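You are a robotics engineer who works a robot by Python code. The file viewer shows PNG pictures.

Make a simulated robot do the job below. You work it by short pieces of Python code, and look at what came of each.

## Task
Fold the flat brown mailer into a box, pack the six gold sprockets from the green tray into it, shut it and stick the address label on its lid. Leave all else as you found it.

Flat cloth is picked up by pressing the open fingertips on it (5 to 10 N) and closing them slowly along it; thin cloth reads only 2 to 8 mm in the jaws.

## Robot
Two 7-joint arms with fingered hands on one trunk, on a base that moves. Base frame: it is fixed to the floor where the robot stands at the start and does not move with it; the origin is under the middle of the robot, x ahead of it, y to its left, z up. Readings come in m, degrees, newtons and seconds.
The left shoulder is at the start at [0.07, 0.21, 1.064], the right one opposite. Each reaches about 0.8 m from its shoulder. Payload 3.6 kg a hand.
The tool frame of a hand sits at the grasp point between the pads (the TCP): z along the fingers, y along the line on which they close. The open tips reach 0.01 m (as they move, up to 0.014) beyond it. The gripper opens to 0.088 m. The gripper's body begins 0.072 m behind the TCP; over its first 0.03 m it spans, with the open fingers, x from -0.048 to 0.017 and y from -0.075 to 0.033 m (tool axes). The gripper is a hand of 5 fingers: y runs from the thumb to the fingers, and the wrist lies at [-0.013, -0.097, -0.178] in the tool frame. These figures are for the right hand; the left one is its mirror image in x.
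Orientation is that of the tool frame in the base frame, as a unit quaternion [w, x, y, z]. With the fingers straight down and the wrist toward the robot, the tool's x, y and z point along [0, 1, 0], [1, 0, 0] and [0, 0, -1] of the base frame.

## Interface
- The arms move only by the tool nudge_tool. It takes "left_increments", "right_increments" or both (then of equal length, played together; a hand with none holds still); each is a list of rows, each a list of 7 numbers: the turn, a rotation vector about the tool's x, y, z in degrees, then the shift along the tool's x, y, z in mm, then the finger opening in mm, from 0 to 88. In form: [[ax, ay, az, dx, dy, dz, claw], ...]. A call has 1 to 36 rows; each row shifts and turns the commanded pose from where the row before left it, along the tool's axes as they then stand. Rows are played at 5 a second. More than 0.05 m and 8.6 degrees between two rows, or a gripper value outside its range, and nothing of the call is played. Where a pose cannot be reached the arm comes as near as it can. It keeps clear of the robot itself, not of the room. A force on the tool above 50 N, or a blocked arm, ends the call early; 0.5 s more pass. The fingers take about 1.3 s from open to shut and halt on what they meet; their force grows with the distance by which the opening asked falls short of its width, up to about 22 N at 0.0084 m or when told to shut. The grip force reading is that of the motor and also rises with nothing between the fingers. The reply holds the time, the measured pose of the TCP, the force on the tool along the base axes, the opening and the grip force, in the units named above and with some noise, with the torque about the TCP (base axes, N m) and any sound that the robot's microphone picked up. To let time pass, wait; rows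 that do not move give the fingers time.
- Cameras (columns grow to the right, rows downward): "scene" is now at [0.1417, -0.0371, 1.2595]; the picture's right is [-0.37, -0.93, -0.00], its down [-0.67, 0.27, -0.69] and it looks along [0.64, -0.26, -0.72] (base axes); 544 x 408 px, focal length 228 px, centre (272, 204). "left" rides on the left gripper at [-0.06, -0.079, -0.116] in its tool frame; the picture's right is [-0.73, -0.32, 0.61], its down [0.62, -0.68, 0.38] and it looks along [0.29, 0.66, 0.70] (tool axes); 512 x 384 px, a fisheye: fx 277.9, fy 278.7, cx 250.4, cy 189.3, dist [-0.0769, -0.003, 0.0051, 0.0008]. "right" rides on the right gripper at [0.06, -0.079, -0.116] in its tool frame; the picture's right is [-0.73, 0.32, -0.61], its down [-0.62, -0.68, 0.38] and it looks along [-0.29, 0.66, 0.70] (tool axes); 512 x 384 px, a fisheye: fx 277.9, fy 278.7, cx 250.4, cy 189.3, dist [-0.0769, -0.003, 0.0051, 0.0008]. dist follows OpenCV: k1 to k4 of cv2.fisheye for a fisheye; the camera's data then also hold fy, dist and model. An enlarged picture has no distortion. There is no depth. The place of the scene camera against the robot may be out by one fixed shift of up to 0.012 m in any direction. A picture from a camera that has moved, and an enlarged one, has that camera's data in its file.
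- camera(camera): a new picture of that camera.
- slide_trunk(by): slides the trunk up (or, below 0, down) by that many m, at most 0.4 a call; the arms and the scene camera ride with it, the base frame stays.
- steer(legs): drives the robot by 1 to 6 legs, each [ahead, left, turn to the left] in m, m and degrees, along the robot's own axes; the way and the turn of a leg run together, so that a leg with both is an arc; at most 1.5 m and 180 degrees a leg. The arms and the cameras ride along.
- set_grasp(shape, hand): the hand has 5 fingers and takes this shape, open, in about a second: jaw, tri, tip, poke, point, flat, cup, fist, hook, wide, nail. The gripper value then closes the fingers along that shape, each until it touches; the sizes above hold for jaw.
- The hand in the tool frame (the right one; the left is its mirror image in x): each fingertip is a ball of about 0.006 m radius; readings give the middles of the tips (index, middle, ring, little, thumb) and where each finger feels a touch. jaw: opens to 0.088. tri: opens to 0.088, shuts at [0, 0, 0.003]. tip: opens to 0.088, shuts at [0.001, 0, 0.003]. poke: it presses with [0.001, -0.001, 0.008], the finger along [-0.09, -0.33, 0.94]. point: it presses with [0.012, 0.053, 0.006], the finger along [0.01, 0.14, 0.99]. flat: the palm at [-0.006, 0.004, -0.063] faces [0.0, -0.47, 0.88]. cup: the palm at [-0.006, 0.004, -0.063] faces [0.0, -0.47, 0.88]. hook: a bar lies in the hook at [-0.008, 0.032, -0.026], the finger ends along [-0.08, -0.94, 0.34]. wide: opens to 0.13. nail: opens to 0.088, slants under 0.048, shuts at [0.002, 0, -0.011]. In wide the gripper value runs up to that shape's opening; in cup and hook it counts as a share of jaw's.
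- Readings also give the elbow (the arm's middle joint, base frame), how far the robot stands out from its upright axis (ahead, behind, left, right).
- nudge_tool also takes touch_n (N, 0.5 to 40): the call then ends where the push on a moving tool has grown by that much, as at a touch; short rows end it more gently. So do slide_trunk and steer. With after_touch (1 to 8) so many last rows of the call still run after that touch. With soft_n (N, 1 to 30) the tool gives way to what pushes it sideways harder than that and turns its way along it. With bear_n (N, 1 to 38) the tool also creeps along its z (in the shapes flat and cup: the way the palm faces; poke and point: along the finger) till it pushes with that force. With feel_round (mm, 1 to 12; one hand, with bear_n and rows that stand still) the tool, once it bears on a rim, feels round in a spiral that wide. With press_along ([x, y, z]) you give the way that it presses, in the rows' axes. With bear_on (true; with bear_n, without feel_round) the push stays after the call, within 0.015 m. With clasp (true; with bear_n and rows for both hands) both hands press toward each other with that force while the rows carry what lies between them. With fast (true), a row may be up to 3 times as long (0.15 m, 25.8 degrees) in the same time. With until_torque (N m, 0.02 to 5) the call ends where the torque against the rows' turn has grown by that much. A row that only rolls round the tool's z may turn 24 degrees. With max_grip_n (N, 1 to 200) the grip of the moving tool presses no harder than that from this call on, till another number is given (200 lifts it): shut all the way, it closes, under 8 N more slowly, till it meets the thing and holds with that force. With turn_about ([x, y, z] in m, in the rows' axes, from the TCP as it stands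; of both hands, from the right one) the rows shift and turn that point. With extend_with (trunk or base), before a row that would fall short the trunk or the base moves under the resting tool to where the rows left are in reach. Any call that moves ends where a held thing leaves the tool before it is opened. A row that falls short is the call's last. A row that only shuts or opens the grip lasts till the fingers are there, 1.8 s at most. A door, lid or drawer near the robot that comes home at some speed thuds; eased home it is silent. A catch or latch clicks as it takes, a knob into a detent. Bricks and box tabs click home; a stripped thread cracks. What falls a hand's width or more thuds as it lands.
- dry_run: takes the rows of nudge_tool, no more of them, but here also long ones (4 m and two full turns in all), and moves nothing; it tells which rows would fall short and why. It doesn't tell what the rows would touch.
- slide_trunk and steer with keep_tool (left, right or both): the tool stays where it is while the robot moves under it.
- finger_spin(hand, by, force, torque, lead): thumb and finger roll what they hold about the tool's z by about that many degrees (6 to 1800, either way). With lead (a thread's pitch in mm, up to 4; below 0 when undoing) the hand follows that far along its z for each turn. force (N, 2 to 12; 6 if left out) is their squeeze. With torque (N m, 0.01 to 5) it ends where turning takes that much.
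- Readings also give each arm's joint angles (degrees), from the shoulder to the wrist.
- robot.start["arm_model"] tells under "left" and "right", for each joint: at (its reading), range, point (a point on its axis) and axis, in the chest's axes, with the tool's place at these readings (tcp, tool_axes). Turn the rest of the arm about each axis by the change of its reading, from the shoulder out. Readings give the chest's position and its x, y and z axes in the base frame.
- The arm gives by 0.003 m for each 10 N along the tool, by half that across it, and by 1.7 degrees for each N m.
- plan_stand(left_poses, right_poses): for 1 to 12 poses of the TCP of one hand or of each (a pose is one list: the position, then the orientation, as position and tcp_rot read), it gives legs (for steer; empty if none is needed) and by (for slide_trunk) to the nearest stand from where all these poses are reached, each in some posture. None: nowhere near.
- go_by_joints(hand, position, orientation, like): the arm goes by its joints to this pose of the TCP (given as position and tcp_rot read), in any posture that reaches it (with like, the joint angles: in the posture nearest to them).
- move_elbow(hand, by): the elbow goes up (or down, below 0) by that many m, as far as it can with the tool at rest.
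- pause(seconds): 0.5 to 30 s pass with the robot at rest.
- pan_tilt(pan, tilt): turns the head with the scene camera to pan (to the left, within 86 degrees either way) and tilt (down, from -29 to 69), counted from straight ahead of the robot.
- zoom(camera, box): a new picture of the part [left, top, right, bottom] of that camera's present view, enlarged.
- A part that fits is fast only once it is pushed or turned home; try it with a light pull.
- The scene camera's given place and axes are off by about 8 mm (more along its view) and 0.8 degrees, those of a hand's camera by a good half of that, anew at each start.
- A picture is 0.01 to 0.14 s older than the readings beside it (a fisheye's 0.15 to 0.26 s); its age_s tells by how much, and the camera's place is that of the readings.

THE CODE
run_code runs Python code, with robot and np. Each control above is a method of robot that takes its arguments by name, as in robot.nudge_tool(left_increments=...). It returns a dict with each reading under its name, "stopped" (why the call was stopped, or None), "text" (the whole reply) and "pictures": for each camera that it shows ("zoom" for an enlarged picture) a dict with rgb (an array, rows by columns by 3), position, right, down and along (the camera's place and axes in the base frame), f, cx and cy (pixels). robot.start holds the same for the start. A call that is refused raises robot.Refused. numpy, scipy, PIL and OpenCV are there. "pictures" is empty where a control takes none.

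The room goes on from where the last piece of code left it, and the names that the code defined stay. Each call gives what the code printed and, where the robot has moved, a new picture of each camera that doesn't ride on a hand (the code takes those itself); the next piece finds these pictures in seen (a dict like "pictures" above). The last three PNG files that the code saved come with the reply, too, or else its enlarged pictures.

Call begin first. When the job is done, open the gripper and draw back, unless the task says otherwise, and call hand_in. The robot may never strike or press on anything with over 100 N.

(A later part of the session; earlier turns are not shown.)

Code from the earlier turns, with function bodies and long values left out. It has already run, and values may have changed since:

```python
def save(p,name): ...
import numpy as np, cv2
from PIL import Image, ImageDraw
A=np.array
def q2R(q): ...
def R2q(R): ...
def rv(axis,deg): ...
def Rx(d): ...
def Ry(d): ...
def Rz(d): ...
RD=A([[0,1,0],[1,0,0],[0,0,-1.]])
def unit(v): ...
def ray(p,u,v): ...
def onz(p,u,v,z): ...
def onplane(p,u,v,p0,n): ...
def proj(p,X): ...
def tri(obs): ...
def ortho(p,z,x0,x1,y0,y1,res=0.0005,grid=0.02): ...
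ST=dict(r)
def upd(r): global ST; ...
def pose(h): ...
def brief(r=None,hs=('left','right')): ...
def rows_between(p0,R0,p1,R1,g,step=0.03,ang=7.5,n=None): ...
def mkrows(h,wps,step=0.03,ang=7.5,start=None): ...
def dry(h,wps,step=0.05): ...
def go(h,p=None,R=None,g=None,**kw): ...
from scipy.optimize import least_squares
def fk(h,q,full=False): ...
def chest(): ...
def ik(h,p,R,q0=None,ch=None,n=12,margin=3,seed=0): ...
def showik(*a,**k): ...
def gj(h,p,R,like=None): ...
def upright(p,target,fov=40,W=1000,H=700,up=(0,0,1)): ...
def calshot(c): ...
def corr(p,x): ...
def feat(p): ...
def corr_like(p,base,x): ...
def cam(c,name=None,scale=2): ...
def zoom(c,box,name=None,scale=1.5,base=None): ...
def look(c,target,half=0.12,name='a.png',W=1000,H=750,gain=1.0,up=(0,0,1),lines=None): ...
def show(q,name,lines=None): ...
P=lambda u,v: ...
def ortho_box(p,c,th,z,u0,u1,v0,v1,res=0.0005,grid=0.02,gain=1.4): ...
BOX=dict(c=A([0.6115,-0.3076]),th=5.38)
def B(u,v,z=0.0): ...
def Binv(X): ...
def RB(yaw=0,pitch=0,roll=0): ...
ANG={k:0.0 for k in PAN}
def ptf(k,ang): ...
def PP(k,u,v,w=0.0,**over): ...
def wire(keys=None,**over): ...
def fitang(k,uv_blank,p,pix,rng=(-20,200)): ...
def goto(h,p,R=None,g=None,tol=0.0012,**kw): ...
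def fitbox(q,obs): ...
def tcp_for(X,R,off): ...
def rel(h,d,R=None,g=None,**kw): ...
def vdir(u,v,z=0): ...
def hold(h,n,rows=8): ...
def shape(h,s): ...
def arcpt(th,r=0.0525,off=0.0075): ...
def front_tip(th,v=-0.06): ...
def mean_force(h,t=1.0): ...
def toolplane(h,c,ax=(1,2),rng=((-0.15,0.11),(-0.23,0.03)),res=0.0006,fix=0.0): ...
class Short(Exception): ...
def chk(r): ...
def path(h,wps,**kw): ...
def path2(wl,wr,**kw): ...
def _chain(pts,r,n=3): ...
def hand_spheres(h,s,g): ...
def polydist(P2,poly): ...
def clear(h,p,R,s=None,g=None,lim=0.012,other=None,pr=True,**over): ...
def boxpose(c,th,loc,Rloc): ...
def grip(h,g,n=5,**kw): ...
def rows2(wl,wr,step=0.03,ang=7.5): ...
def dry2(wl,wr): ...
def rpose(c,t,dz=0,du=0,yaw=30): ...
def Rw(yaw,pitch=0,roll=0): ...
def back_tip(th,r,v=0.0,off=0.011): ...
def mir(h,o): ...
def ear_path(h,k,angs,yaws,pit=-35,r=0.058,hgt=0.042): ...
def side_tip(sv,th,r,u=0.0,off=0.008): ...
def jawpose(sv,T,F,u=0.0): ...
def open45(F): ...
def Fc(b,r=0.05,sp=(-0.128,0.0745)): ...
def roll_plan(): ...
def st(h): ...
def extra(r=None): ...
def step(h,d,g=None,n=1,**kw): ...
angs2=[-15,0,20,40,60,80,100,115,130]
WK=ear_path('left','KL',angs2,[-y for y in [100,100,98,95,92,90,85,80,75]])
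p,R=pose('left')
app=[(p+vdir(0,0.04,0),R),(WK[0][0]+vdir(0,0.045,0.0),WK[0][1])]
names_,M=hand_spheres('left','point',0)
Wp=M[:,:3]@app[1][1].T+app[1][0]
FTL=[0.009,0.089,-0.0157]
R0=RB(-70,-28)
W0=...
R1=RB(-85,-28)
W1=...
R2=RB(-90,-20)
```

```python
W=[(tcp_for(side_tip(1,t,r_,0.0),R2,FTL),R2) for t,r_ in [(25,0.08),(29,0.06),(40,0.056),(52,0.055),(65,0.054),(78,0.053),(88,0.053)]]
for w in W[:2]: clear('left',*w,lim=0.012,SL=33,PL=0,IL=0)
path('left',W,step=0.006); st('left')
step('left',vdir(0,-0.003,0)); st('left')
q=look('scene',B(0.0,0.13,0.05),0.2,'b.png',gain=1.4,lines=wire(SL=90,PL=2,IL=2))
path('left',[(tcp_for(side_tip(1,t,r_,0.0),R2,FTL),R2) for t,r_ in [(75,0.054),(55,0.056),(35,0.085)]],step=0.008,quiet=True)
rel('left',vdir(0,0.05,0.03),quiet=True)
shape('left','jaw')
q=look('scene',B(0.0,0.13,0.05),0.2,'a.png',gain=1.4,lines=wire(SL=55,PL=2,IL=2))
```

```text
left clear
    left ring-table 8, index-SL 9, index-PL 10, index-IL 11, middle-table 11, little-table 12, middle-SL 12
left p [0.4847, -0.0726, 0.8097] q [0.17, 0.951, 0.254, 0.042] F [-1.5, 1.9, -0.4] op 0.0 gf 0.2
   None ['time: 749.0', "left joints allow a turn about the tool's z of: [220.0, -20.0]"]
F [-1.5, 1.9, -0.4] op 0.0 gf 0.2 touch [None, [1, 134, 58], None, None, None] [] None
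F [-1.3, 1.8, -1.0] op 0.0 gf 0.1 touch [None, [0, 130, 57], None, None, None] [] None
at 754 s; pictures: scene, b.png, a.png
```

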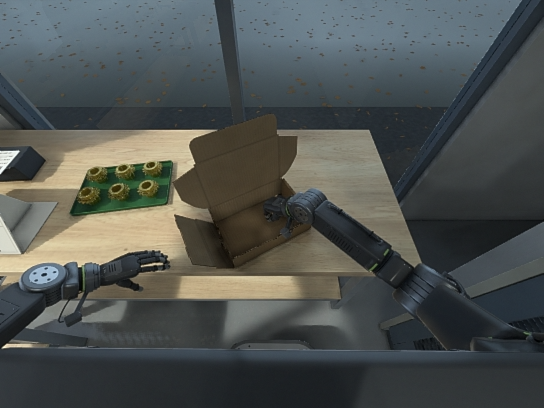

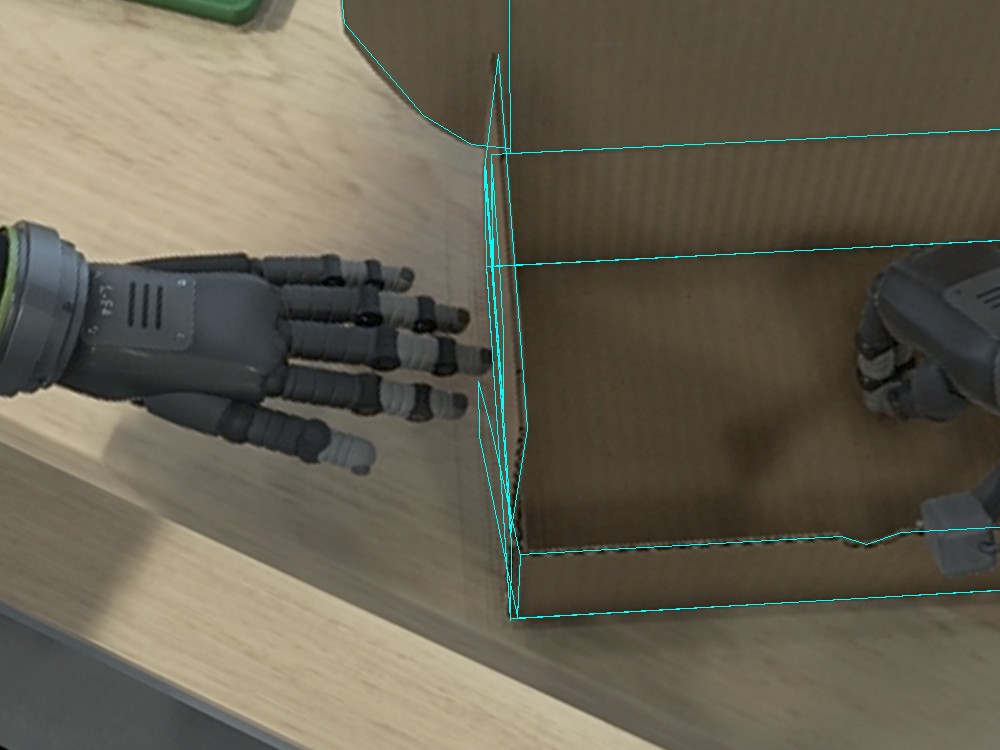

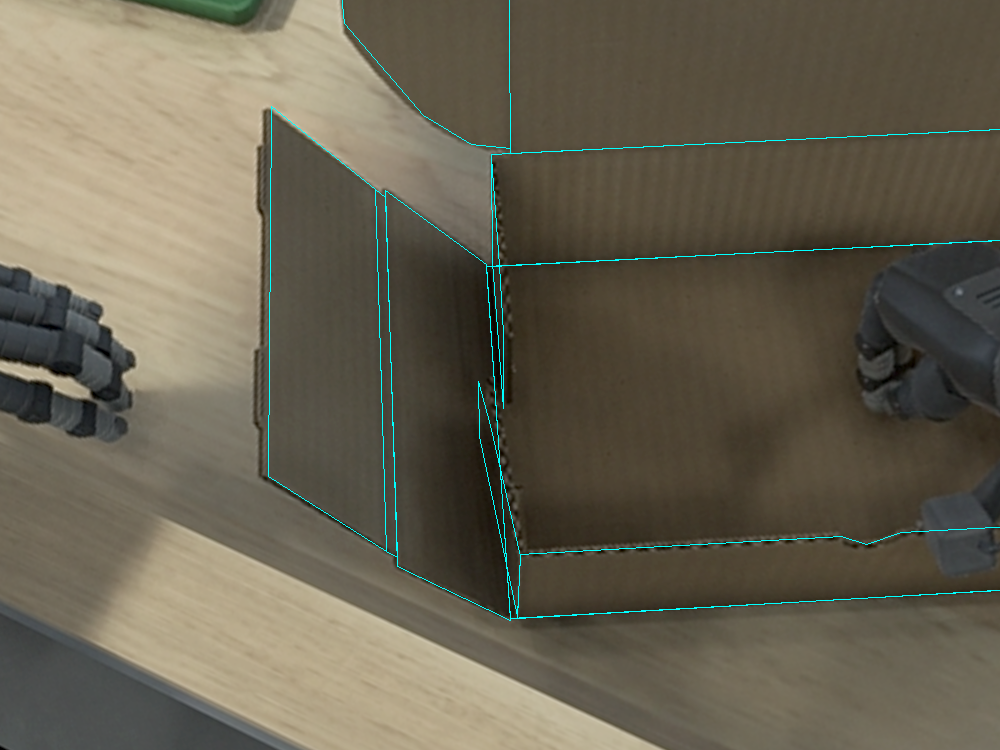

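```python
WJ=[jawpose(1,T,F,u=0.018) for T,F in roll_plan()]
for i,b in [(3,5),(5,45),(8,90),(10,120),(14,178)]:
    w=WJ[i]; print(i,end=''); clear('left',w[0],w[1],'jaw',w[2],lim=0.012,other=pose('right'),SL=90,PL=b/2,IL=b/2,K=87)
dry('left',WJ)
path('left',WJ[:1],quiet=True)
path('left',WJ[1:6],step=0.006,quiet=True); st('left')
q=look('scene',B(0.0,0.11,0.05),0.17,'a.png',gain=1.4,lines=wire(SL=90,PL=22,IL=22))
```

```text
3    left index-IL 1, middle-IL 1, ring-IL 3
5    left index-IL -1, middle-IL -1, ring-IL 2
8    left index-IL -1, middle-IL -1, thumb-SL 1, ring-IL 1, thumb-KL 4, thumb-FL 6, little-IL 11
10    left middle-IL -1, index-IL -1, thumb-SL 0, ring-IL 1, thumb-KL 3, thumb-FL 6, thumb-PL 8, little-IL 9
14    left thumb-SL 0, index-IL 0, middle-IL 0, ring-IL 0, little-IL 1, thumb-KL 3, thumb-FL 5, middle-KL 5
every row is in reach
left fingertips at the last pose, as now bent (base frame): [[0.568, -0.193, 0.834], [0.58, -0.186, 0.832], [0.593, -0.181, 0.836], [0.603, -0.171, 0.853], [0.518, -0.112, 0.833]]
F [-1.2, 2.4, 1.1] op 0.082 gf 0.0 touch [None, [16, 94, 116], None, None, None] [] None
at 761 s; pictures: scene, a.png
```

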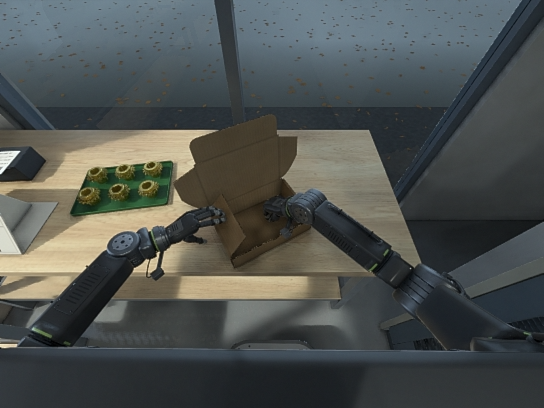

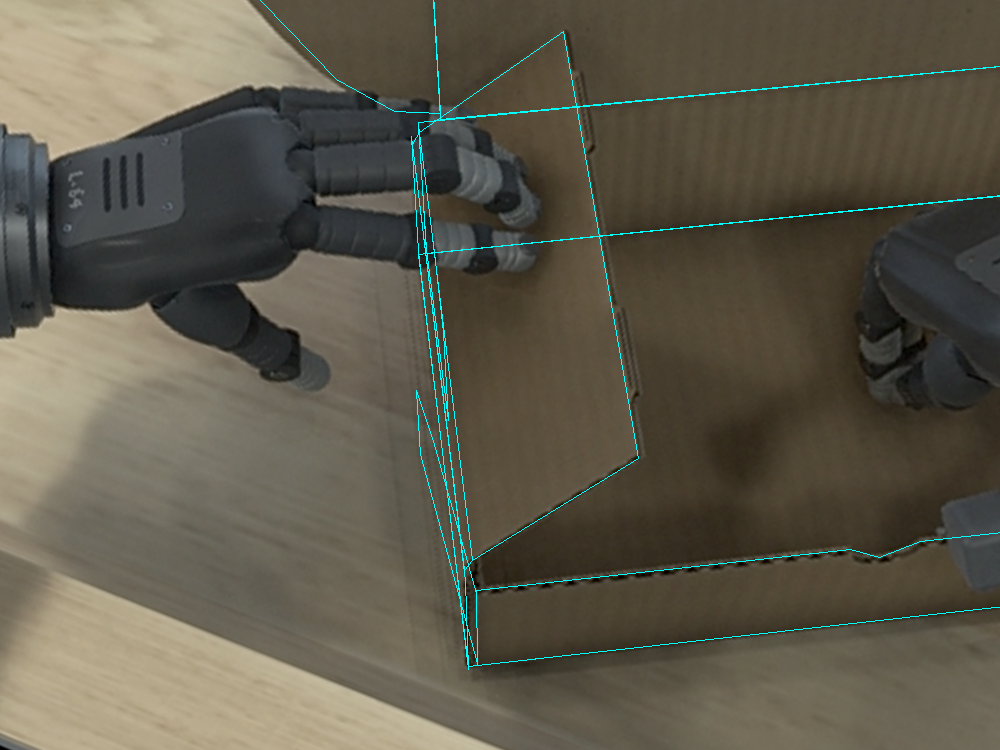

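```python
for i in range(6,15):
    path('left',WJ[i:i+1],step=0.004,ang=3,quiet=True); st('left')
    if np.linalg.norm(ST['left_force'])>15: break
else:
    grip('left',0,6); st('left')
q5=look('right',B(-0.04,0.124,0.005),0.035,None,gain=1.4,W=900,H=400)
q6=look('right',B(-0.0,0.124,0.03),0.11,None,gain=1.4,W=900,H=600)
Image.fromarray(np.vstack([q5['rgb'],q6['rgb']])).save('a.png')
```

```text
F [-1.8, 1.7, 2.7] op 0.0756 gf 0.1 touch [None, [18, 85, 105], None, None, None] [] None
F [-1.2, 2.5, 2.1] op 0.0608 gf 1.9 touch [[4, 83, 90], [19, 81, 89], None, None, [9, 132, 46]] [] None
F [0.1, -0.2, 2.7] op 0.0645 gf 5.2 touch [[2, 74, 82], [18, 72, 82], None, None, None] [] None
F [-1.0, -1.5, 3.1] op 0.052 gf 1.0 touch [[4, 82, 66], [17, 79, 65], [32, 86, 67], None, [10, 133, 43]] [] None
F [0.1, 0.7, 3.6] op 0.0508 gf 0.1 touch [[4, 81, 54], [18, 79, 55], [33, 84, 57], None, None] [] None
F [0.1, 0.6, 4.0] op 0.041 gf 4.1 touch [[5, 89, 44], [18, 89, 44], None, None, [8, 132, 38]] [] None
F [-1.6, 1.3, 3.0] op 0.034 gf 9.3 touch [[5, 97, 38], [20, 97, 38], None, None, [10, 132, 38]] [] None
F [-0.2, 3.0, 6.4] op 0.0224 gf 10.3 touch [[3, 109, 33], [17, 110, 34], None, None, [9, 133, 36]] [] None
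F [3.6, -2.5, 10.3] op 0.0205 gf 21.7 touch [[3, 110, 33], [20, 109, 32], [31, 111, 37], [44, 114, 47], [8, 132, 36]] [] None
left p [0.5465, -0.148, 0.8375] q [0.001, 0.967, 0.255, 0.001] F [4.5, -1.5, 10.0] op 0.0199 gf 21.9
   None ['time: 773.3', "left joints allow a turn about the tool's z of: [180.0, -70.0]"]
[[-0.0066, 0.0139, 0.004], [0.01, 0.0139, 0.0049], [0.0226, 0.0123, 0.0012], [0.0356, 0.0094, -0.009], [0.0004, -0.0091, 0.001]]
F [4.5, -1.5, 10.0] op 0.0199 gf 21.9 touch [[2, 110, 34], [19, 109, 33], [31, 111, 36], [44, 114, 47], [9, 133, 36]] [] None
at 773 s; pictures: scene, a.png
```

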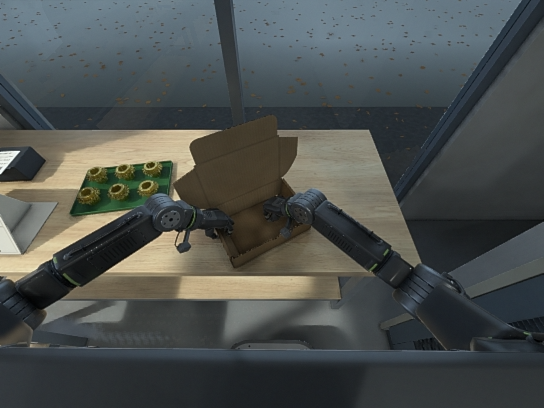

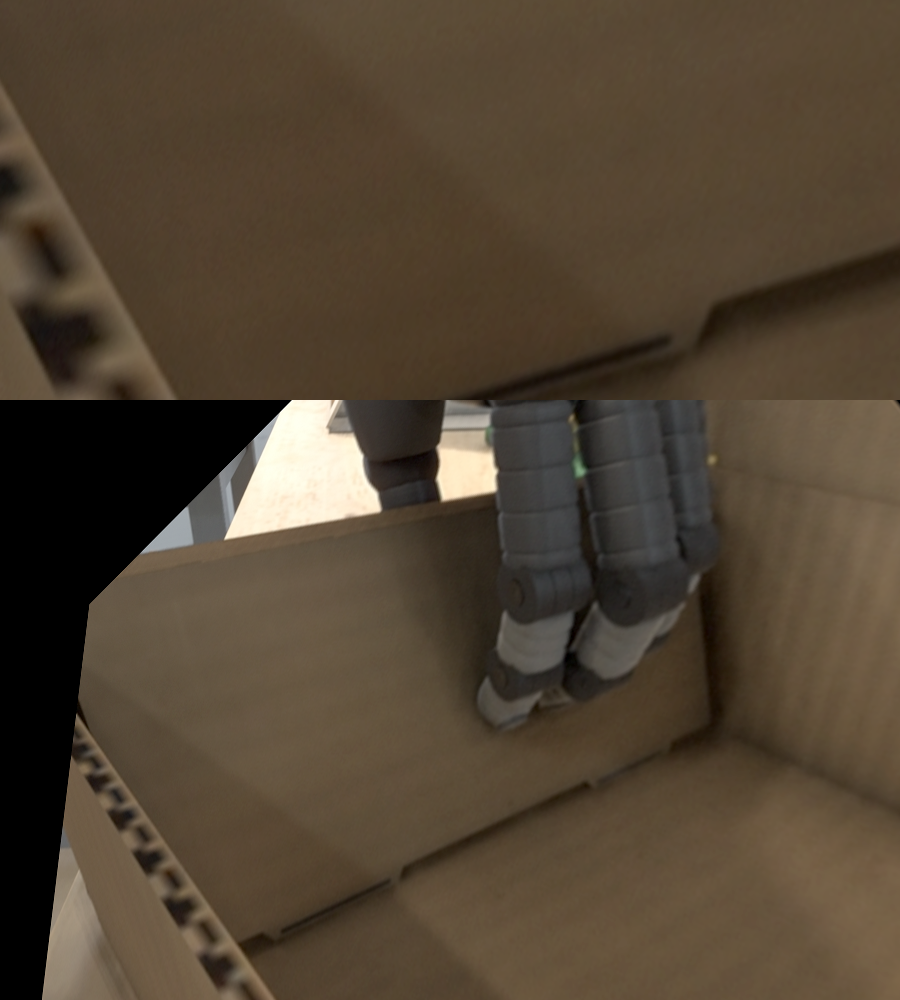

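```python
for i in range(6):
    step('left',[0,0,0.002]); print(Binv(pose('left')[0]),end=' '); st('left')
    if ST['left_opening']<0.0115 or ST['left_force'][2]<-4: break
q6=look('right',B(-0.0,0.124,0.02),0.10,'a.png',gain=1.4,W=900,H=600)
```

```text
[0.009  0.1235 0.0378] F [5.1, -2.6, 6.2] op 0.0199 gf 21.9 touch [[3, 109, 34], [18, 109, 33], [33, 111, 37], None, [8, 133, 37]] [] None
[0.0099 0.1244 0.0383] F [3.2, -3.3, 2.4] op 0.0203 gf 22.0 touch [[3, 110, 35], [19, 110, 34], [33, 111, 38], None, [9, 133, 37]] [] None
[0.01   0.1245 0.0386] F [3.3, -3.2, 0.1] op 0.02 gf 21.4 touch [[4, 112, 34], [19, 111, 35], [33, 112, 38], None, [11, 133, 37]] [] None
[0.0086 0.1243 0.0382] F [2.1, -5.0, 0.1] op 0.0184 gf 22.0 touch [[6, 111, 34], [18, 111, 34], [31, 111, 37], [45, 115, 46], [9, 132, 36]] [] None
[0.0086 0.1248 0.0403] F [3.5, -4.8, -1.7] op 0.0181 gf 21.9 touch [[6, 111, 37], [17, 113, 35], [32, 113, 39], [45, 116, 49], [9, 132, 39]] [] None
[0.0092 0.1247 0.0414] F [4.2, -3.3, -3.1] op 0.0155 gf 21.8 touch [[2, 113, 37], [20, 113, 38], [31, 114, 42], [46, 116, 51], [8, 132, 39]] [] None
at 777 s; pictures: scene, a.png
```

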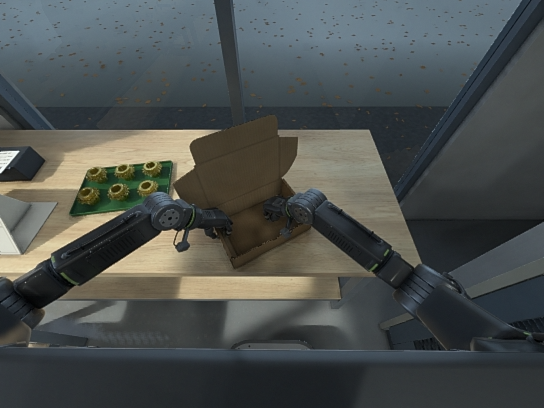

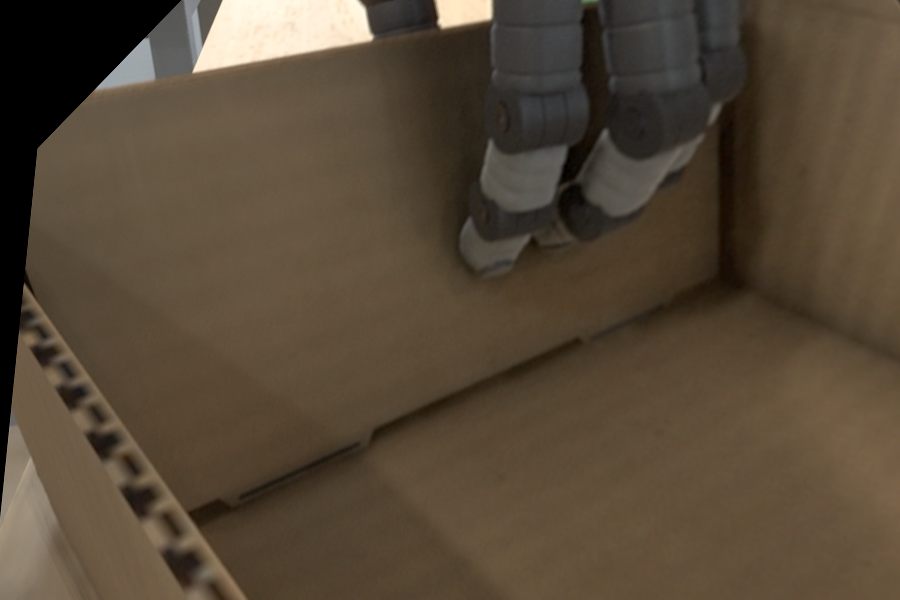

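```python
step('left',[0,0,-0.004]); grip('left',34,4)
goto('left',B(0.009,0.1255,0.0165),RB(-90,0),step=0.004); st('left')
for g in [20,10,0]:
    grip('left',g,4); st('left')
q6=look('right',B(-0.0,0.124,0.02),0.10,'a.png',gain=1.4,W=900,H=600)
```

```text
left p [0.5461, -0.1453, 0.8397] q [-0.003, 0.967, 0.255, -0.002] F [-0.2, -0.8, 0.0] op 0.034 gf 0.1
   None ['time: 781.2', "left joints allow a turn about the tool's z of: [170.0, -60.0]"]
None
left p [0.5438, -0.146, 0.8156] q [-0.002, 0.967, 0.256, -0.002] F [-0.6, 0.2, -0.4] op 0.034 gf 0.1
   None ['time: 783.7', "left joints allow a turn about the tool's z of: [170.0, -90.0]"]
F [-0.6, 0.2, -0.4] op 0.034 gf 0.1 touch [] [] None
left p [0.5465, -0.1463, 0.8154] q [-0.001, 0.967, 0.254, -0.002] F [1.6, -1.8, -0.1] op 0.0211 gf 4.3
   None ['time: 785.9', "left joints allow a turn about the tool's z of: [170.0, -90.0]"]
[[-0.0053, 0.0131, 0.004], [0.0089, 0.0125, 0.0055], [0.023, 0.0119, 0.0009], None, None]
F [1.6, -1.8, -0.1] op 0.0211 gf 4.3 touch [[4, 112, 11], [18, 112, 10], [32, 113, 14], None, None] [] None
left p [0.5438, -0.1454, 0.8139] q [-0.003, 0.967, 0.256, -0.002] F [-2.2, 2.0, 1.0] op 0.0123 gf 8.3
   None ['time: 787.5', "left joints allow a turn about the tool's z of: [170.0, -90.0]"]
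[[-0.0047, 0.0068, 0.0027], [0.0096, 0.0058, 0.0032], [0.0233, 0.0065, -0.0001], None, [-0.0011, -0.0042, 0.0013]]
F [-2.2, 2.0, 1.0] op 0.0123 gf 8.3 touch [[3, 120, 11], [17, 121, 11], [31, 120, 14], None, [6, 131, 13]] [] None
left p [0.5452, -0.1442, 0.8143] q [-0.003, 0.967, 0.254, -0.002] F [-2.3, 4.3, 0.2] op 0.0085 gf 22.1
   None ['time: 788.5', "left joints allow a turn about the tool's z of: [170.0, -90.0]"]
[[-0.0038, 0.0052, 0.0036], [0.0086, 0.0047, 0.0025], [0.0226, 0.005, -0.0002], None, [-0.0007, -0.003, 0.0009]]
F [-2.3, 4.3, 0.2] op 0.0085 gf 22.1 touch [[5, 122, 11], [18, 123, 12], [32, 122, 14], None, [9, 130, 13]] [] None
at 789 s; pictures: scene, a.png
```

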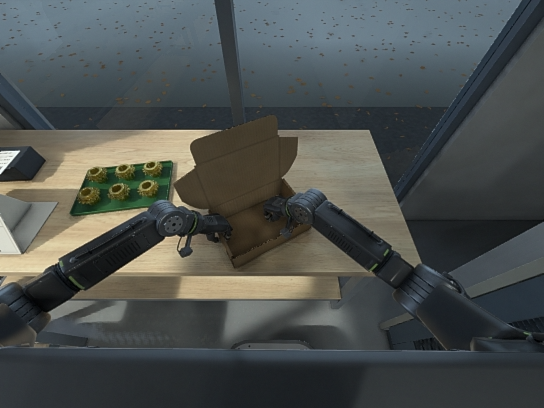

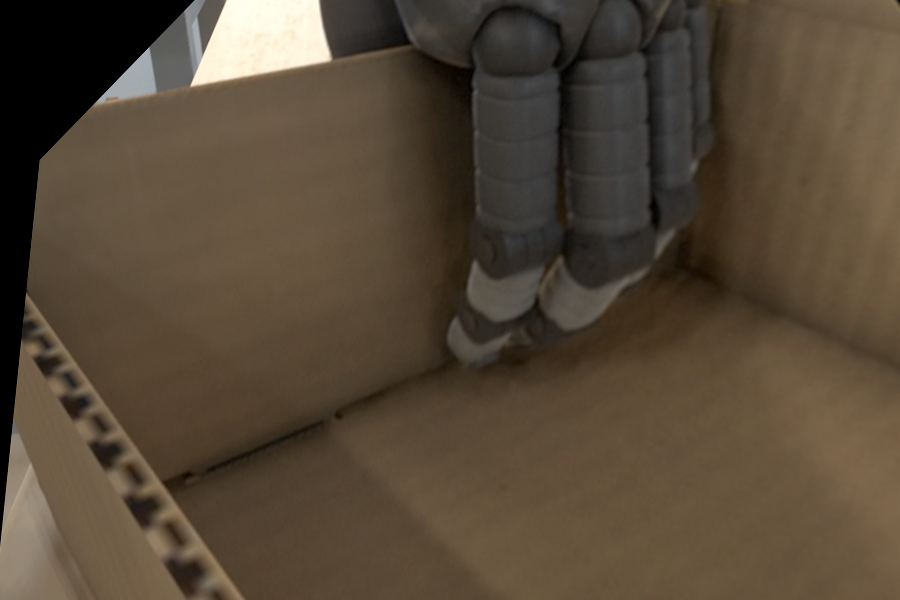

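```python
step('left',vdir(0,0.0015,0)); st('left')
rel('right',[0,0,0.02],step=0.006,quiet=True); go('right',B(0.0,-0.03,0.12),quiet=True)
shape('right','poke')
R=RB(28,-5); offR=[0.0015,0.001,0.009]
clear('right',tcp_for(B(-0.048,0.121,0.078),R,offR),R,lim=0.025,other=pose('left'),SL=90,PL=90,IL=90)
goto('right',tcp_for(B(-0.048,0.121,0.107),R,offR),R)
goto('right',tcp_for(B(-0.048,0.121,0.084),R,offR),R,step=0.006)
q1=look('right',B(-0.048,0.126,0.076),0.05,None,gain=1.4,W=800,H=700)
show(q1,'a.png',[[B(-.082,v,0.077),B(0.0,v,0.077)] for v in(0.123,0.133)]); st('left')
```

```text
F [-2.9, 1.7, -0.1] op 0.0084 gf 22.2 touch [[5, 123, 12], [18, 122, 12], [32, 123, 15], None, [9, 132, 14]] [] None
    right index-PL 2, index-IL 2, index-SL 4, index-FL 8, middle-other 15, ring-other 18, thumb-IL 23, thumb-PL 23
right p [0.4983, -0.1817, 0.9164] q [0.012, 0.276, 0.96, 0.042] F [-0.4, -1.3, -0.2] op 0.0001 gf 0.1
   None ['time: 797.1', "right joints allow a turn about the tool's z of: [20.0, -140.0]"]
right p [0.4974, -0.1795, 0.8938] q [0.011, 0.277, 0.96, 0.046] F [0.0, -0.2, 0.2] op 0.0001 gf 0.0
   None ['time: 799.4', "right joints allow a turn about the tool's z of: [20.0, -140.0]"]
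F [-0.3, -1.2, 1.6] op 0.0076 gf 21.6 touch [[5, 122, 11], [18, 122, 11], [32, 123, 15], [45, 123, 25], [9, 130, 13]] [] None
at 799 s; pictures: scene, a.png
```

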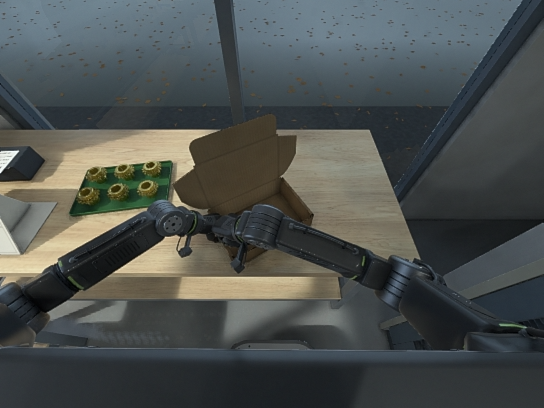

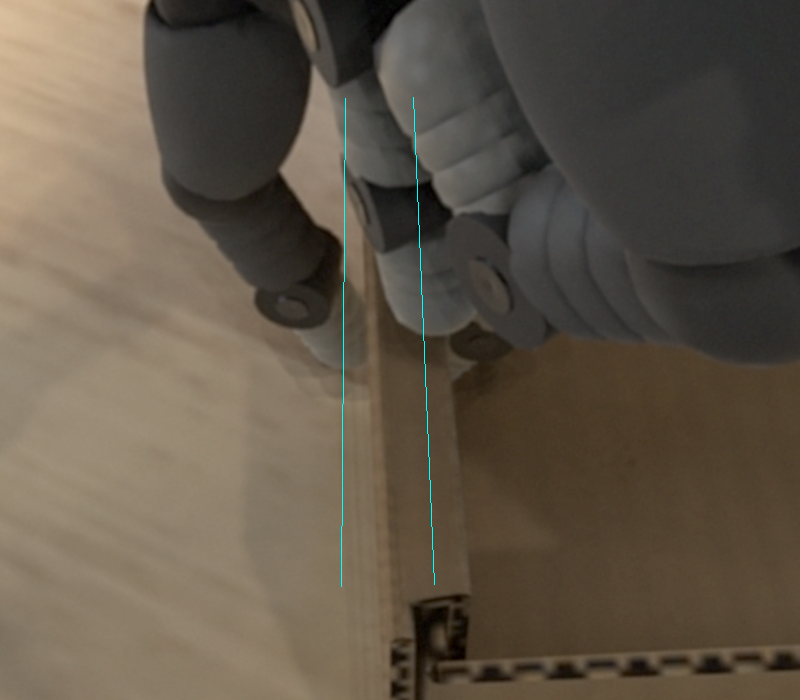

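```python
step('right',vdir(0,-0.003,-0.002))
n=0
for i in range(14):
    step('right',[0,0,-0.002]); print(Binv(pose('right')[0]),end=' '); st('right')
    if extra(): n+=1
    elif n: break
    if ST['right_force'][2]>33: break
q1=look('right',B(-0.06,0.122,0.076),0.04,'a.png',gain=1.4,W=700,H=600)
```

```text
[-0.0504  0.1162  0.089 ] F [0.7, -0.3, -0.4] op 0.0001 gf 0.0 touch [] [] None
[-0.0516  0.1172  0.0883] F [-0.3, 0.0, 0.3] op 0.0001 gf 0.0 touch [] [] None
[-0.0515  0.1156  0.086 ] F [-0.2, -1.1, 0.0] op 0.0001 gf 0.1 touch [] [] None
[-0.0511  0.1157  0.0855] F [-0.1, 0.9, 3.0] op 0.0001 gf 0.1 touch [[-49, 120, 77], None, None, None, None] [] None
[-0.0493  0.1177  0.0859] F [1.4, 0.1, 6.0] op 0.0001 gf 0.1 touch [[-48, 121, 78], None, None, None, None] [] None
[-0.0489  0.1177  0.0857] F [0.0, 0.5, 10.4] op 0.0001 gf 0.0 touch [[-48, 121, 78], None, None, None, None] ['heard: click, click'] None
[-0.0499  0.1184  0.0844] F [1.3, 0.3, 16.9] op 0.0001 gf 0.1 touch [[-50, 121, 76], None, None, None, None] [] None
at 805 s; pictures: scene, a.png
```

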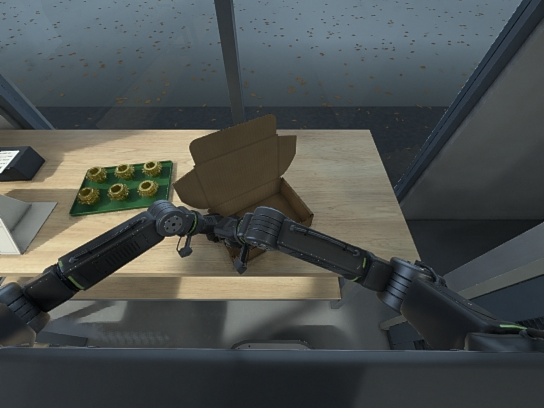

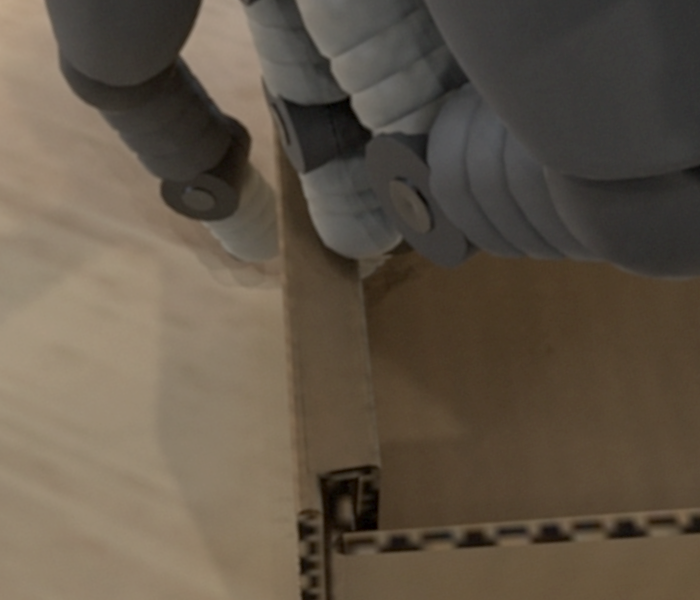

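```python
for i in range(3):
    step('right',[0,0,-0.002]); st('right')
    if ST['right_force'][2]>28: break
grip('left',14,4); grip('left',40,4); print(extra())
step('right',[0,0,0.02],n=5); print(extra()); rel('right',[0,0,0.035],quiet=True)
go('right',B(-0.02,-0.02,0.14),RB(35,-5),quiet=True)
rel('left',[0,0,0.09],quiet=True); print(extra())
ANG.update(SL=90,PL=90,IL=90,FL=90,KL=90,K=87)
go('left',[0.52,0.06,0.95],Rw(-45,-20),quiet=True)
go('right',B(-0.0,-0.02,0.03),RB(35,-5),quiet=True)
q6=look('right',B(-0.0,0.124,0.03),0.11,'b.png',gain=1.4,W=900,H=600)
go('right',B(-0.0,-0.02,0.14),quiet=True)
go('right',[0.48,-0.56,0.97],Rw(40,-15),quiet=True)
q=look('scene',B(0.0,0.0,0.09),0.28,'a.png',gain=1.4)
```

```text
F [0.1, -0.2, 21.1] op 0.0001 gf 0.1 touch [[-49, 122, 76], None, None, None, None] [] None
F [1.8, 0.8, 26.9] op 0.0001 gf 0.1 touch [[-49, 122, 76], None, None, None, None] [] None
F [2.3, 0.3, 30.8] op 0.0001 gf 0.1 touch [[-48, 121, 76], None, None, None, None] [] None
left p [0.5447, -0.145, 0.8156] q [-0.002, 0.967, 0.255, -0.002] F [-0.1, -0.4, -0.1] op 0.0123 gf 0.1
   None ['time: 809.2', "left joints allow a turn about the tool's z of: [170.0, -60.0]"]
None
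left p [0.5444, -0.1453, 0.8159] q [-0.002, 0.967, 0.255, -0.002] F [0.0, 0.1, -0.5] op 0.037 gf 0.0
   None ['time: 811.2', "left joints allow a turn about the tool's z of: [170.0, -60.0]"]
None
[]
[]
[]
at 825 s; pictures: scene, b.png, a.png
```

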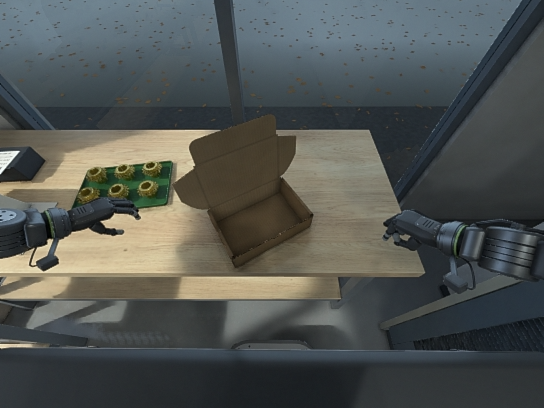

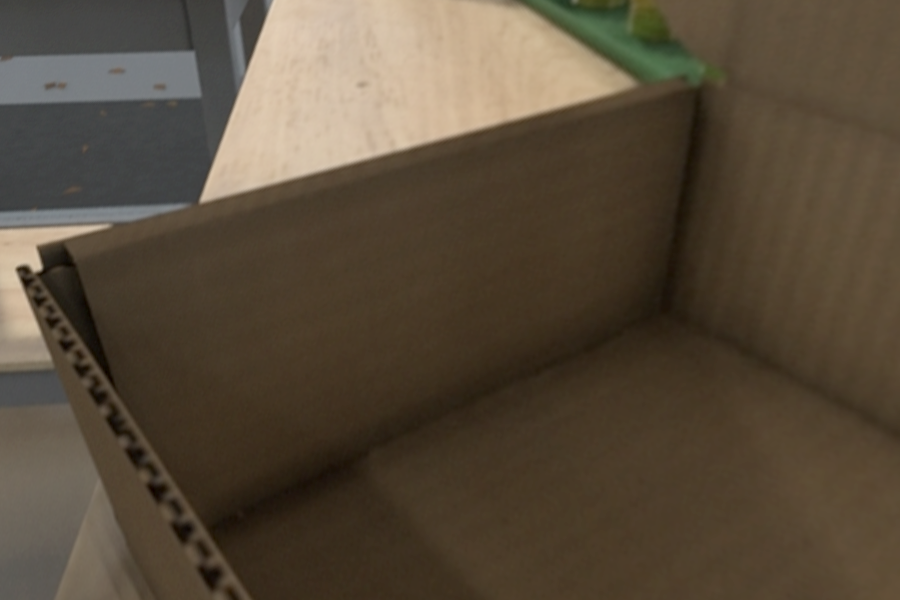

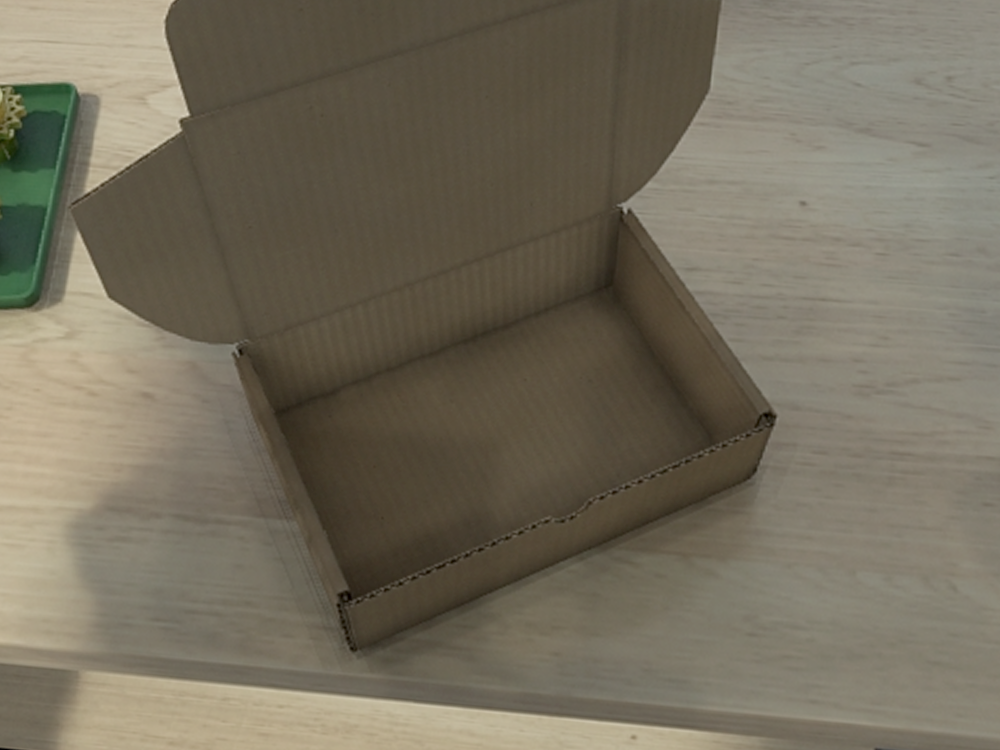

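```python
def fit_box_corners(q,obs):
    """obs: list of ((u,v,z),(px,py)) in the box frame"""
    def f(x):
        BOX.update(c=x[:2].copy(),th=x[2]); return np.concatenate([proj(q,B(*X))-A(px) for X,px in obs])
    so=least_squares(f,np.r_[BOX['c'],BOX['th']],x_scale=[.001,.001,.3]); f(so.x); print(BOX,np.round(so.fun,1))
fit_box_corners(q,[((-.0855,.131,0.001),(353,650)),((-.0855,-.131,0.001),(753,478)),((.083,-.123,.003),(611,285)),((.083,.123,.003),(277,412))])
print(fitang('F',(-.147,0),q,(565,519)),fitang('lid',(.294,.183),q,(70,207),(-30,30)))
shape('right','jaw')
c0,th0=BOX['c'].copy(),BOX['th']
loc=[-0.0845-0.003,-0.06,0.052]; Rloc=Ry(-15)@RD
p0,R0=boxpose(c0,th0,loc,Rloc)
traj=[(A([0.605,-0.24]),15),(A([0.61,-0.20]),3)]
W=[boxpose(c,t,loc,Rloc) for c,t in traj]
r=dry('right',[(p0+[0,0,0.06],R0),(p0,R0)]+W+[(W[-1][0]+[0,0,0.06],)])
```

```text
{'c': array([ 0.6066, -0.26  ]), 'th': np.float64(30.70987857160844)} [ 1.5 -0.6  0.7  0.2  3.2 -0.4 -5.4  0.1]
(np.float64(86.0), 6.651889639270513) (np.float64(-0.5), 4.830469958784758)
every row is in reach
right fingertips at the last pose, as now bent (base frame): [[0.574, -0.255, 0.922], [0.575, -0.269, 0.922], [0.575, -0.283, 0.924], [0.568, -0.297, 0.938], [0.479, -0.265, 0.898]]
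at 826 s; pictures: scene
```

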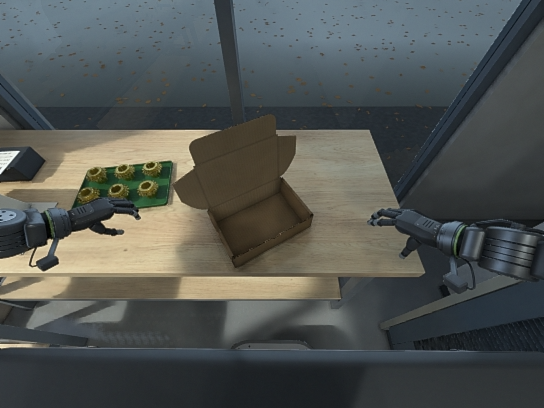

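```python
path('right',[(p0+[0,0,0.06],R0,45)],quiet=True); grip('right',45,3); goto('right',p0,R0)
grip('right',0)
path('right',W,step=0.006,ang=2.5); print(extra())
grip('right',45,4); rel('right',[0,0,0.06],quiet=True)
path('right',[([0.52,-0.40,0.94],Rw(20,-15)),([0.48,-0.56,0.97],Rw(40,-15))],quiet=True)
BOX.update(c=traj[-1][0],th=traj[-1][1])
go('left',[0.52,0.08,1.0],Rw(-20,-10),quiet=True)
q=look('scene',B(0.0,0.0,0.09),0.28,'a.png',gain=1.4,lines=wire())
```

```text
right p [0.5604, -0.3513, 0.9107] q [0.067, 0.489, 0.862, 0.113] F [0.9, -0.5, 0.5] op 0.0447 gf 0.0
   None ['time: 829.9', "right joints allow a turn about the tool's z of: [30.0, -270.0]"]
None
right p [0.5609, -0.3554, 0.8512] q [0.064, 0.493, 0.86, 0.114] F [-0.2, 0.2, -0.3] op 0.0447 gf 0.2
   None ['time: 832.4', "right joints allow a turn about the tool's z of: [70.0, -50.0]"]
right p [0.5611, -0.3555, 0.851] q [0.063, 0.492, 0.861, 0.112] F [-0.1, -0.2, 0.0] op 0.0 gf 21.7
   None ['time: 835.0', "right joints allow a turn about the tool's z of: [70.0, -50.0]"]
[[0.005, 0.0009, 0.0036], [-0.0083, 0.0003, 0.0031], [-0.0222, -0.0016, -0.0009], [-0.0354, -0.0008, -0.0107], [0.0001, -0.0017, 0.0035]]
right p [0.5261, -0.2661, 0.8526] q [0.092, 0.681, 0.72, 0.097] F [0.5, -1.2, -0.7] op 0.0 gf 22.0
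   None ['time: 839.1', "right joints allow a turn about the tool's z of: [20.0, -290.0]"]
[]
right p [0.5258, -0.2662, 0.8529] q [0.092, 0.682, 0.719, 0.097] F [-0.6, 0.3, -0.1] op 0.0443 gf 0.1
   None ['time: 841.3', "right joints allow a turn about the tool's z of: [20.0, -290.0]"]
None
at 847 s; pictures: scene, a.png
```

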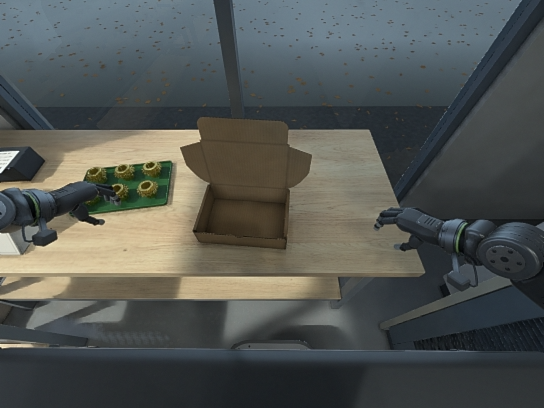

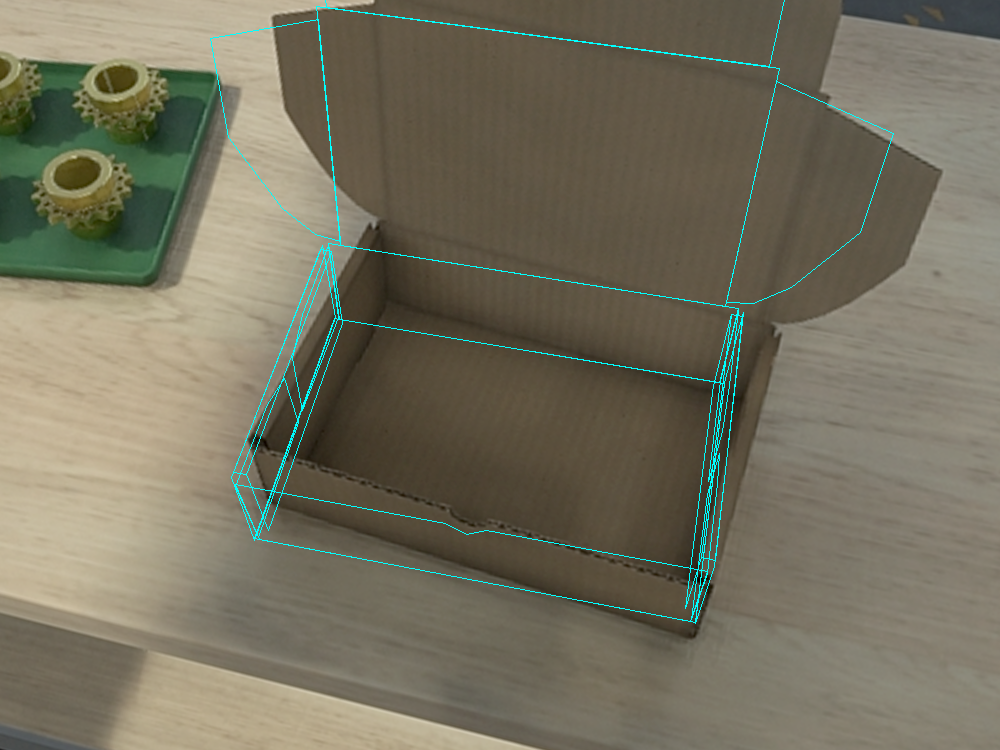

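```python
fit_box_corners(q,[((-.0855,.131,0.001),(268,501)),((-.0855,-.131,0.001),(694,636)),((.083,.123,.003),(385,300)),((.086,-.131,.075),(779,333)),((.086,.131,.075),(371,226))])
go('left',[0.54,-0.04,1.0],Rw(-30,-10),quiet=True)
r=upd(robot.steer(legs=[[0.03,0.24,0]])); brief(); print(ST['robot x, y, heading'])
go('left',[0.58,0.0,0.98],Rw(-35,-10),quiet=True)
upd(robot.pause(seconds=0.6))
QS=look('scene',[0.77,0.22,0.83],0.19,'a.png',gain=1.2,W=1100,H=800)
```

```text
{'c': array([ 0.6181, -0.2109]), 'th': np.float64(-4.543390549812975)} [ 1.8  3.1 -2.   2.5  2.8  0.4 -0.5 -2.8 -1.8 -3.9]
left p [0.571, 0.2082, 1.0007] q [0.079, 0.861, 0.5, 0.042] F [0.2, 0.4, 0.1] op 0.0372 gf 0.0
right p [0.5102, -0.3203, 0.9709] q [0.055, 0.418, 0.899, 0.118] F [0.2, -0.1, 0.4] op 0.0442 gf 0.1
   None ['time: 851.5']
[0.143, -0.0604, 0.5]
left p [0.574, 0.0971, 0.9895] q [0.081, 0.873, 0.478, 0.041] F [-1.0, 0.1, 0.0] op 0.0372 gf 0.1
right p [0.5094, -0.3211, 0.9696] q [0.054, 0.418, 0.899, 0.118] F [-0.9, -0.8, 0.0] op 0.0442 gf 0.0
   None ['time: 852.9', 'left hand out of reach, approached as far as the arm can: row 4 (row 4: joint 2, 5 at its end (1 is at the shoulder); short by 0.012 m and 0.0 degrees)', "left joints allow a turn about the tool's z of: [130.0, 0.0]"]
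Traceback (most recent call last):
  File "code115", line 5, in <module>
    go('left',[0.58,0.0,0.98],Rw(-35,-10),quiet=True)
    ~~^^^^^^^^^^^^^^^^^^^^^^^^^^^^^^^^^^^^^^^^^^^^^^^
  File "code3", line 100, in go
    def go(h,p=None,R=None,g=None,**kw): return path(h,[(p,R,g)],**kw)
                                                ~~~~^^^^^^^^^^^^^^^^^^
  File "code43", line 8, in path
    def path(h,wps,**kw): return chk(_path(h,wps,**kw))
                                 ~~~^^^^^^^^^^^^^^^^^^^
  File "code43", line 5, in chk
    brief(r); raise Short()
              ^^^^^^^^^^^^^
Short
at 853 s; pictures: scene
```

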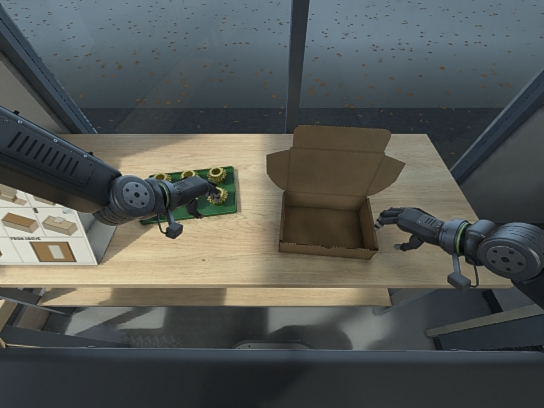

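```python
print(ST['left_joint angles'],ST['left_elbow'],ST['chest position'],ST['right_joint angles'])
for p,R in [([0.58,0.02,0.97],Rw(-35,-10)),([0.82,0.14,0.85],Rw(-15,0)),([0.58,-0.28,0.85],Rw(-50,0))]:
    print(p); showik('left',p,R,n=8)
```

```text
[-45.9, 146.9, 10.4, 136.0, 163.7, 32.7, -42.2] [0.4149, 0.3138, 1.4016] [0.1432, -0.0607, 1.2389] [-43.7, 64.3, 25.5, 136.4, 73.0, -38.3, -13.6]
[0.58, 0.02, 0.97]
  q [ 100.   46. -127.  131.   21.  -44.   85.] margin 13 elbow [0.44 0.36 1.26]
  q [  69.   53.  -91.  131. -150.   54. -122.] margin 13 elbow [0.4  0.38 1.16]
  q [ 59.  53. -80. 131.  31. -57.  51.] margin 13 elbow [0.39 0.38 1.13]
  q [ 28.  41. -44. 131.  32. -71.  28.] margin 10 elbow [0.34 0.34 1.03]
[0.82, 0.14, 0.85]
  q [ 55.  25. -60.  53.  51. -45.   9.] margin 36 elbow [0.45 0.26 1.09]
  q [ 43.  -2.  10.  53.   6. -61. -26.] margin 20 elbow [0.44 0.15 1.03]
  q [  65.   28.  -84.   53. -115.   37. -163.] margin 9 elbow [0.47 0.27 1.12]
  q [  43.   10.  -16.   53. -156.   57.  169.] margin 3 elbow [0.44 0.2  1.04]
  q [ 55. -20.  60.  53. 154.  57. 128.] margin 3 elbow [0.46 0.07 1.08]
[0.58, -0.28, 0.85]
  q [  57.   -7.  -91.   72. -146.   53. -139.] margin 16 elbow [0.46 0.08 1.07]
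  q [ 58.  -7. -92.  73.  35. -53.  41.] margin 16 elbow [0.46 0.08 1.08]
  q [  69.   -9. -107.   72. -137.   45. -126.] margin 14 elbow [0.49 0.07 1.13]
  q [ 43.  -9. -73.  73.  23. -61.  25.] margin 14 elbow [0.42 0.07 1.03]
at 853 s; pictures: none, as the robot has not moved
```

```python
upd(robot.slide_trunk(by=0.14))
gj('left',[0.58,0.08,1.12],Rw(-35,-10),like=[59,53,-80,128,31,-55,45])
go('left',[0.52,0.0,1.05],Rw(-45,-20),quiet=True)
upd(robot.pause(seconds=0.6))
QS=look('scene',[0.77,0.22,0.83],0.19,'a.png',gain=1.2,W=1100,H=800)
QB=look('scene',B(0.0,0.0,0.09),0.25,'b.png',gain=1.4,lines=wire())
```

```text
left p [0.5808, 0.08, 1.1195] q [0.076, 0.884, 0.46, 0.041] F [0.4, 1.0, 0.5] op 0.0372 gf 0.1
   None ['time: 858.3']
[54.5, 65.2, -72.6, 133.7, 39.7, -50.4, 42.2] [0.3415, 0.4166, 1.2989]
at 860 s; pictures: scene, a.png, b.png
```

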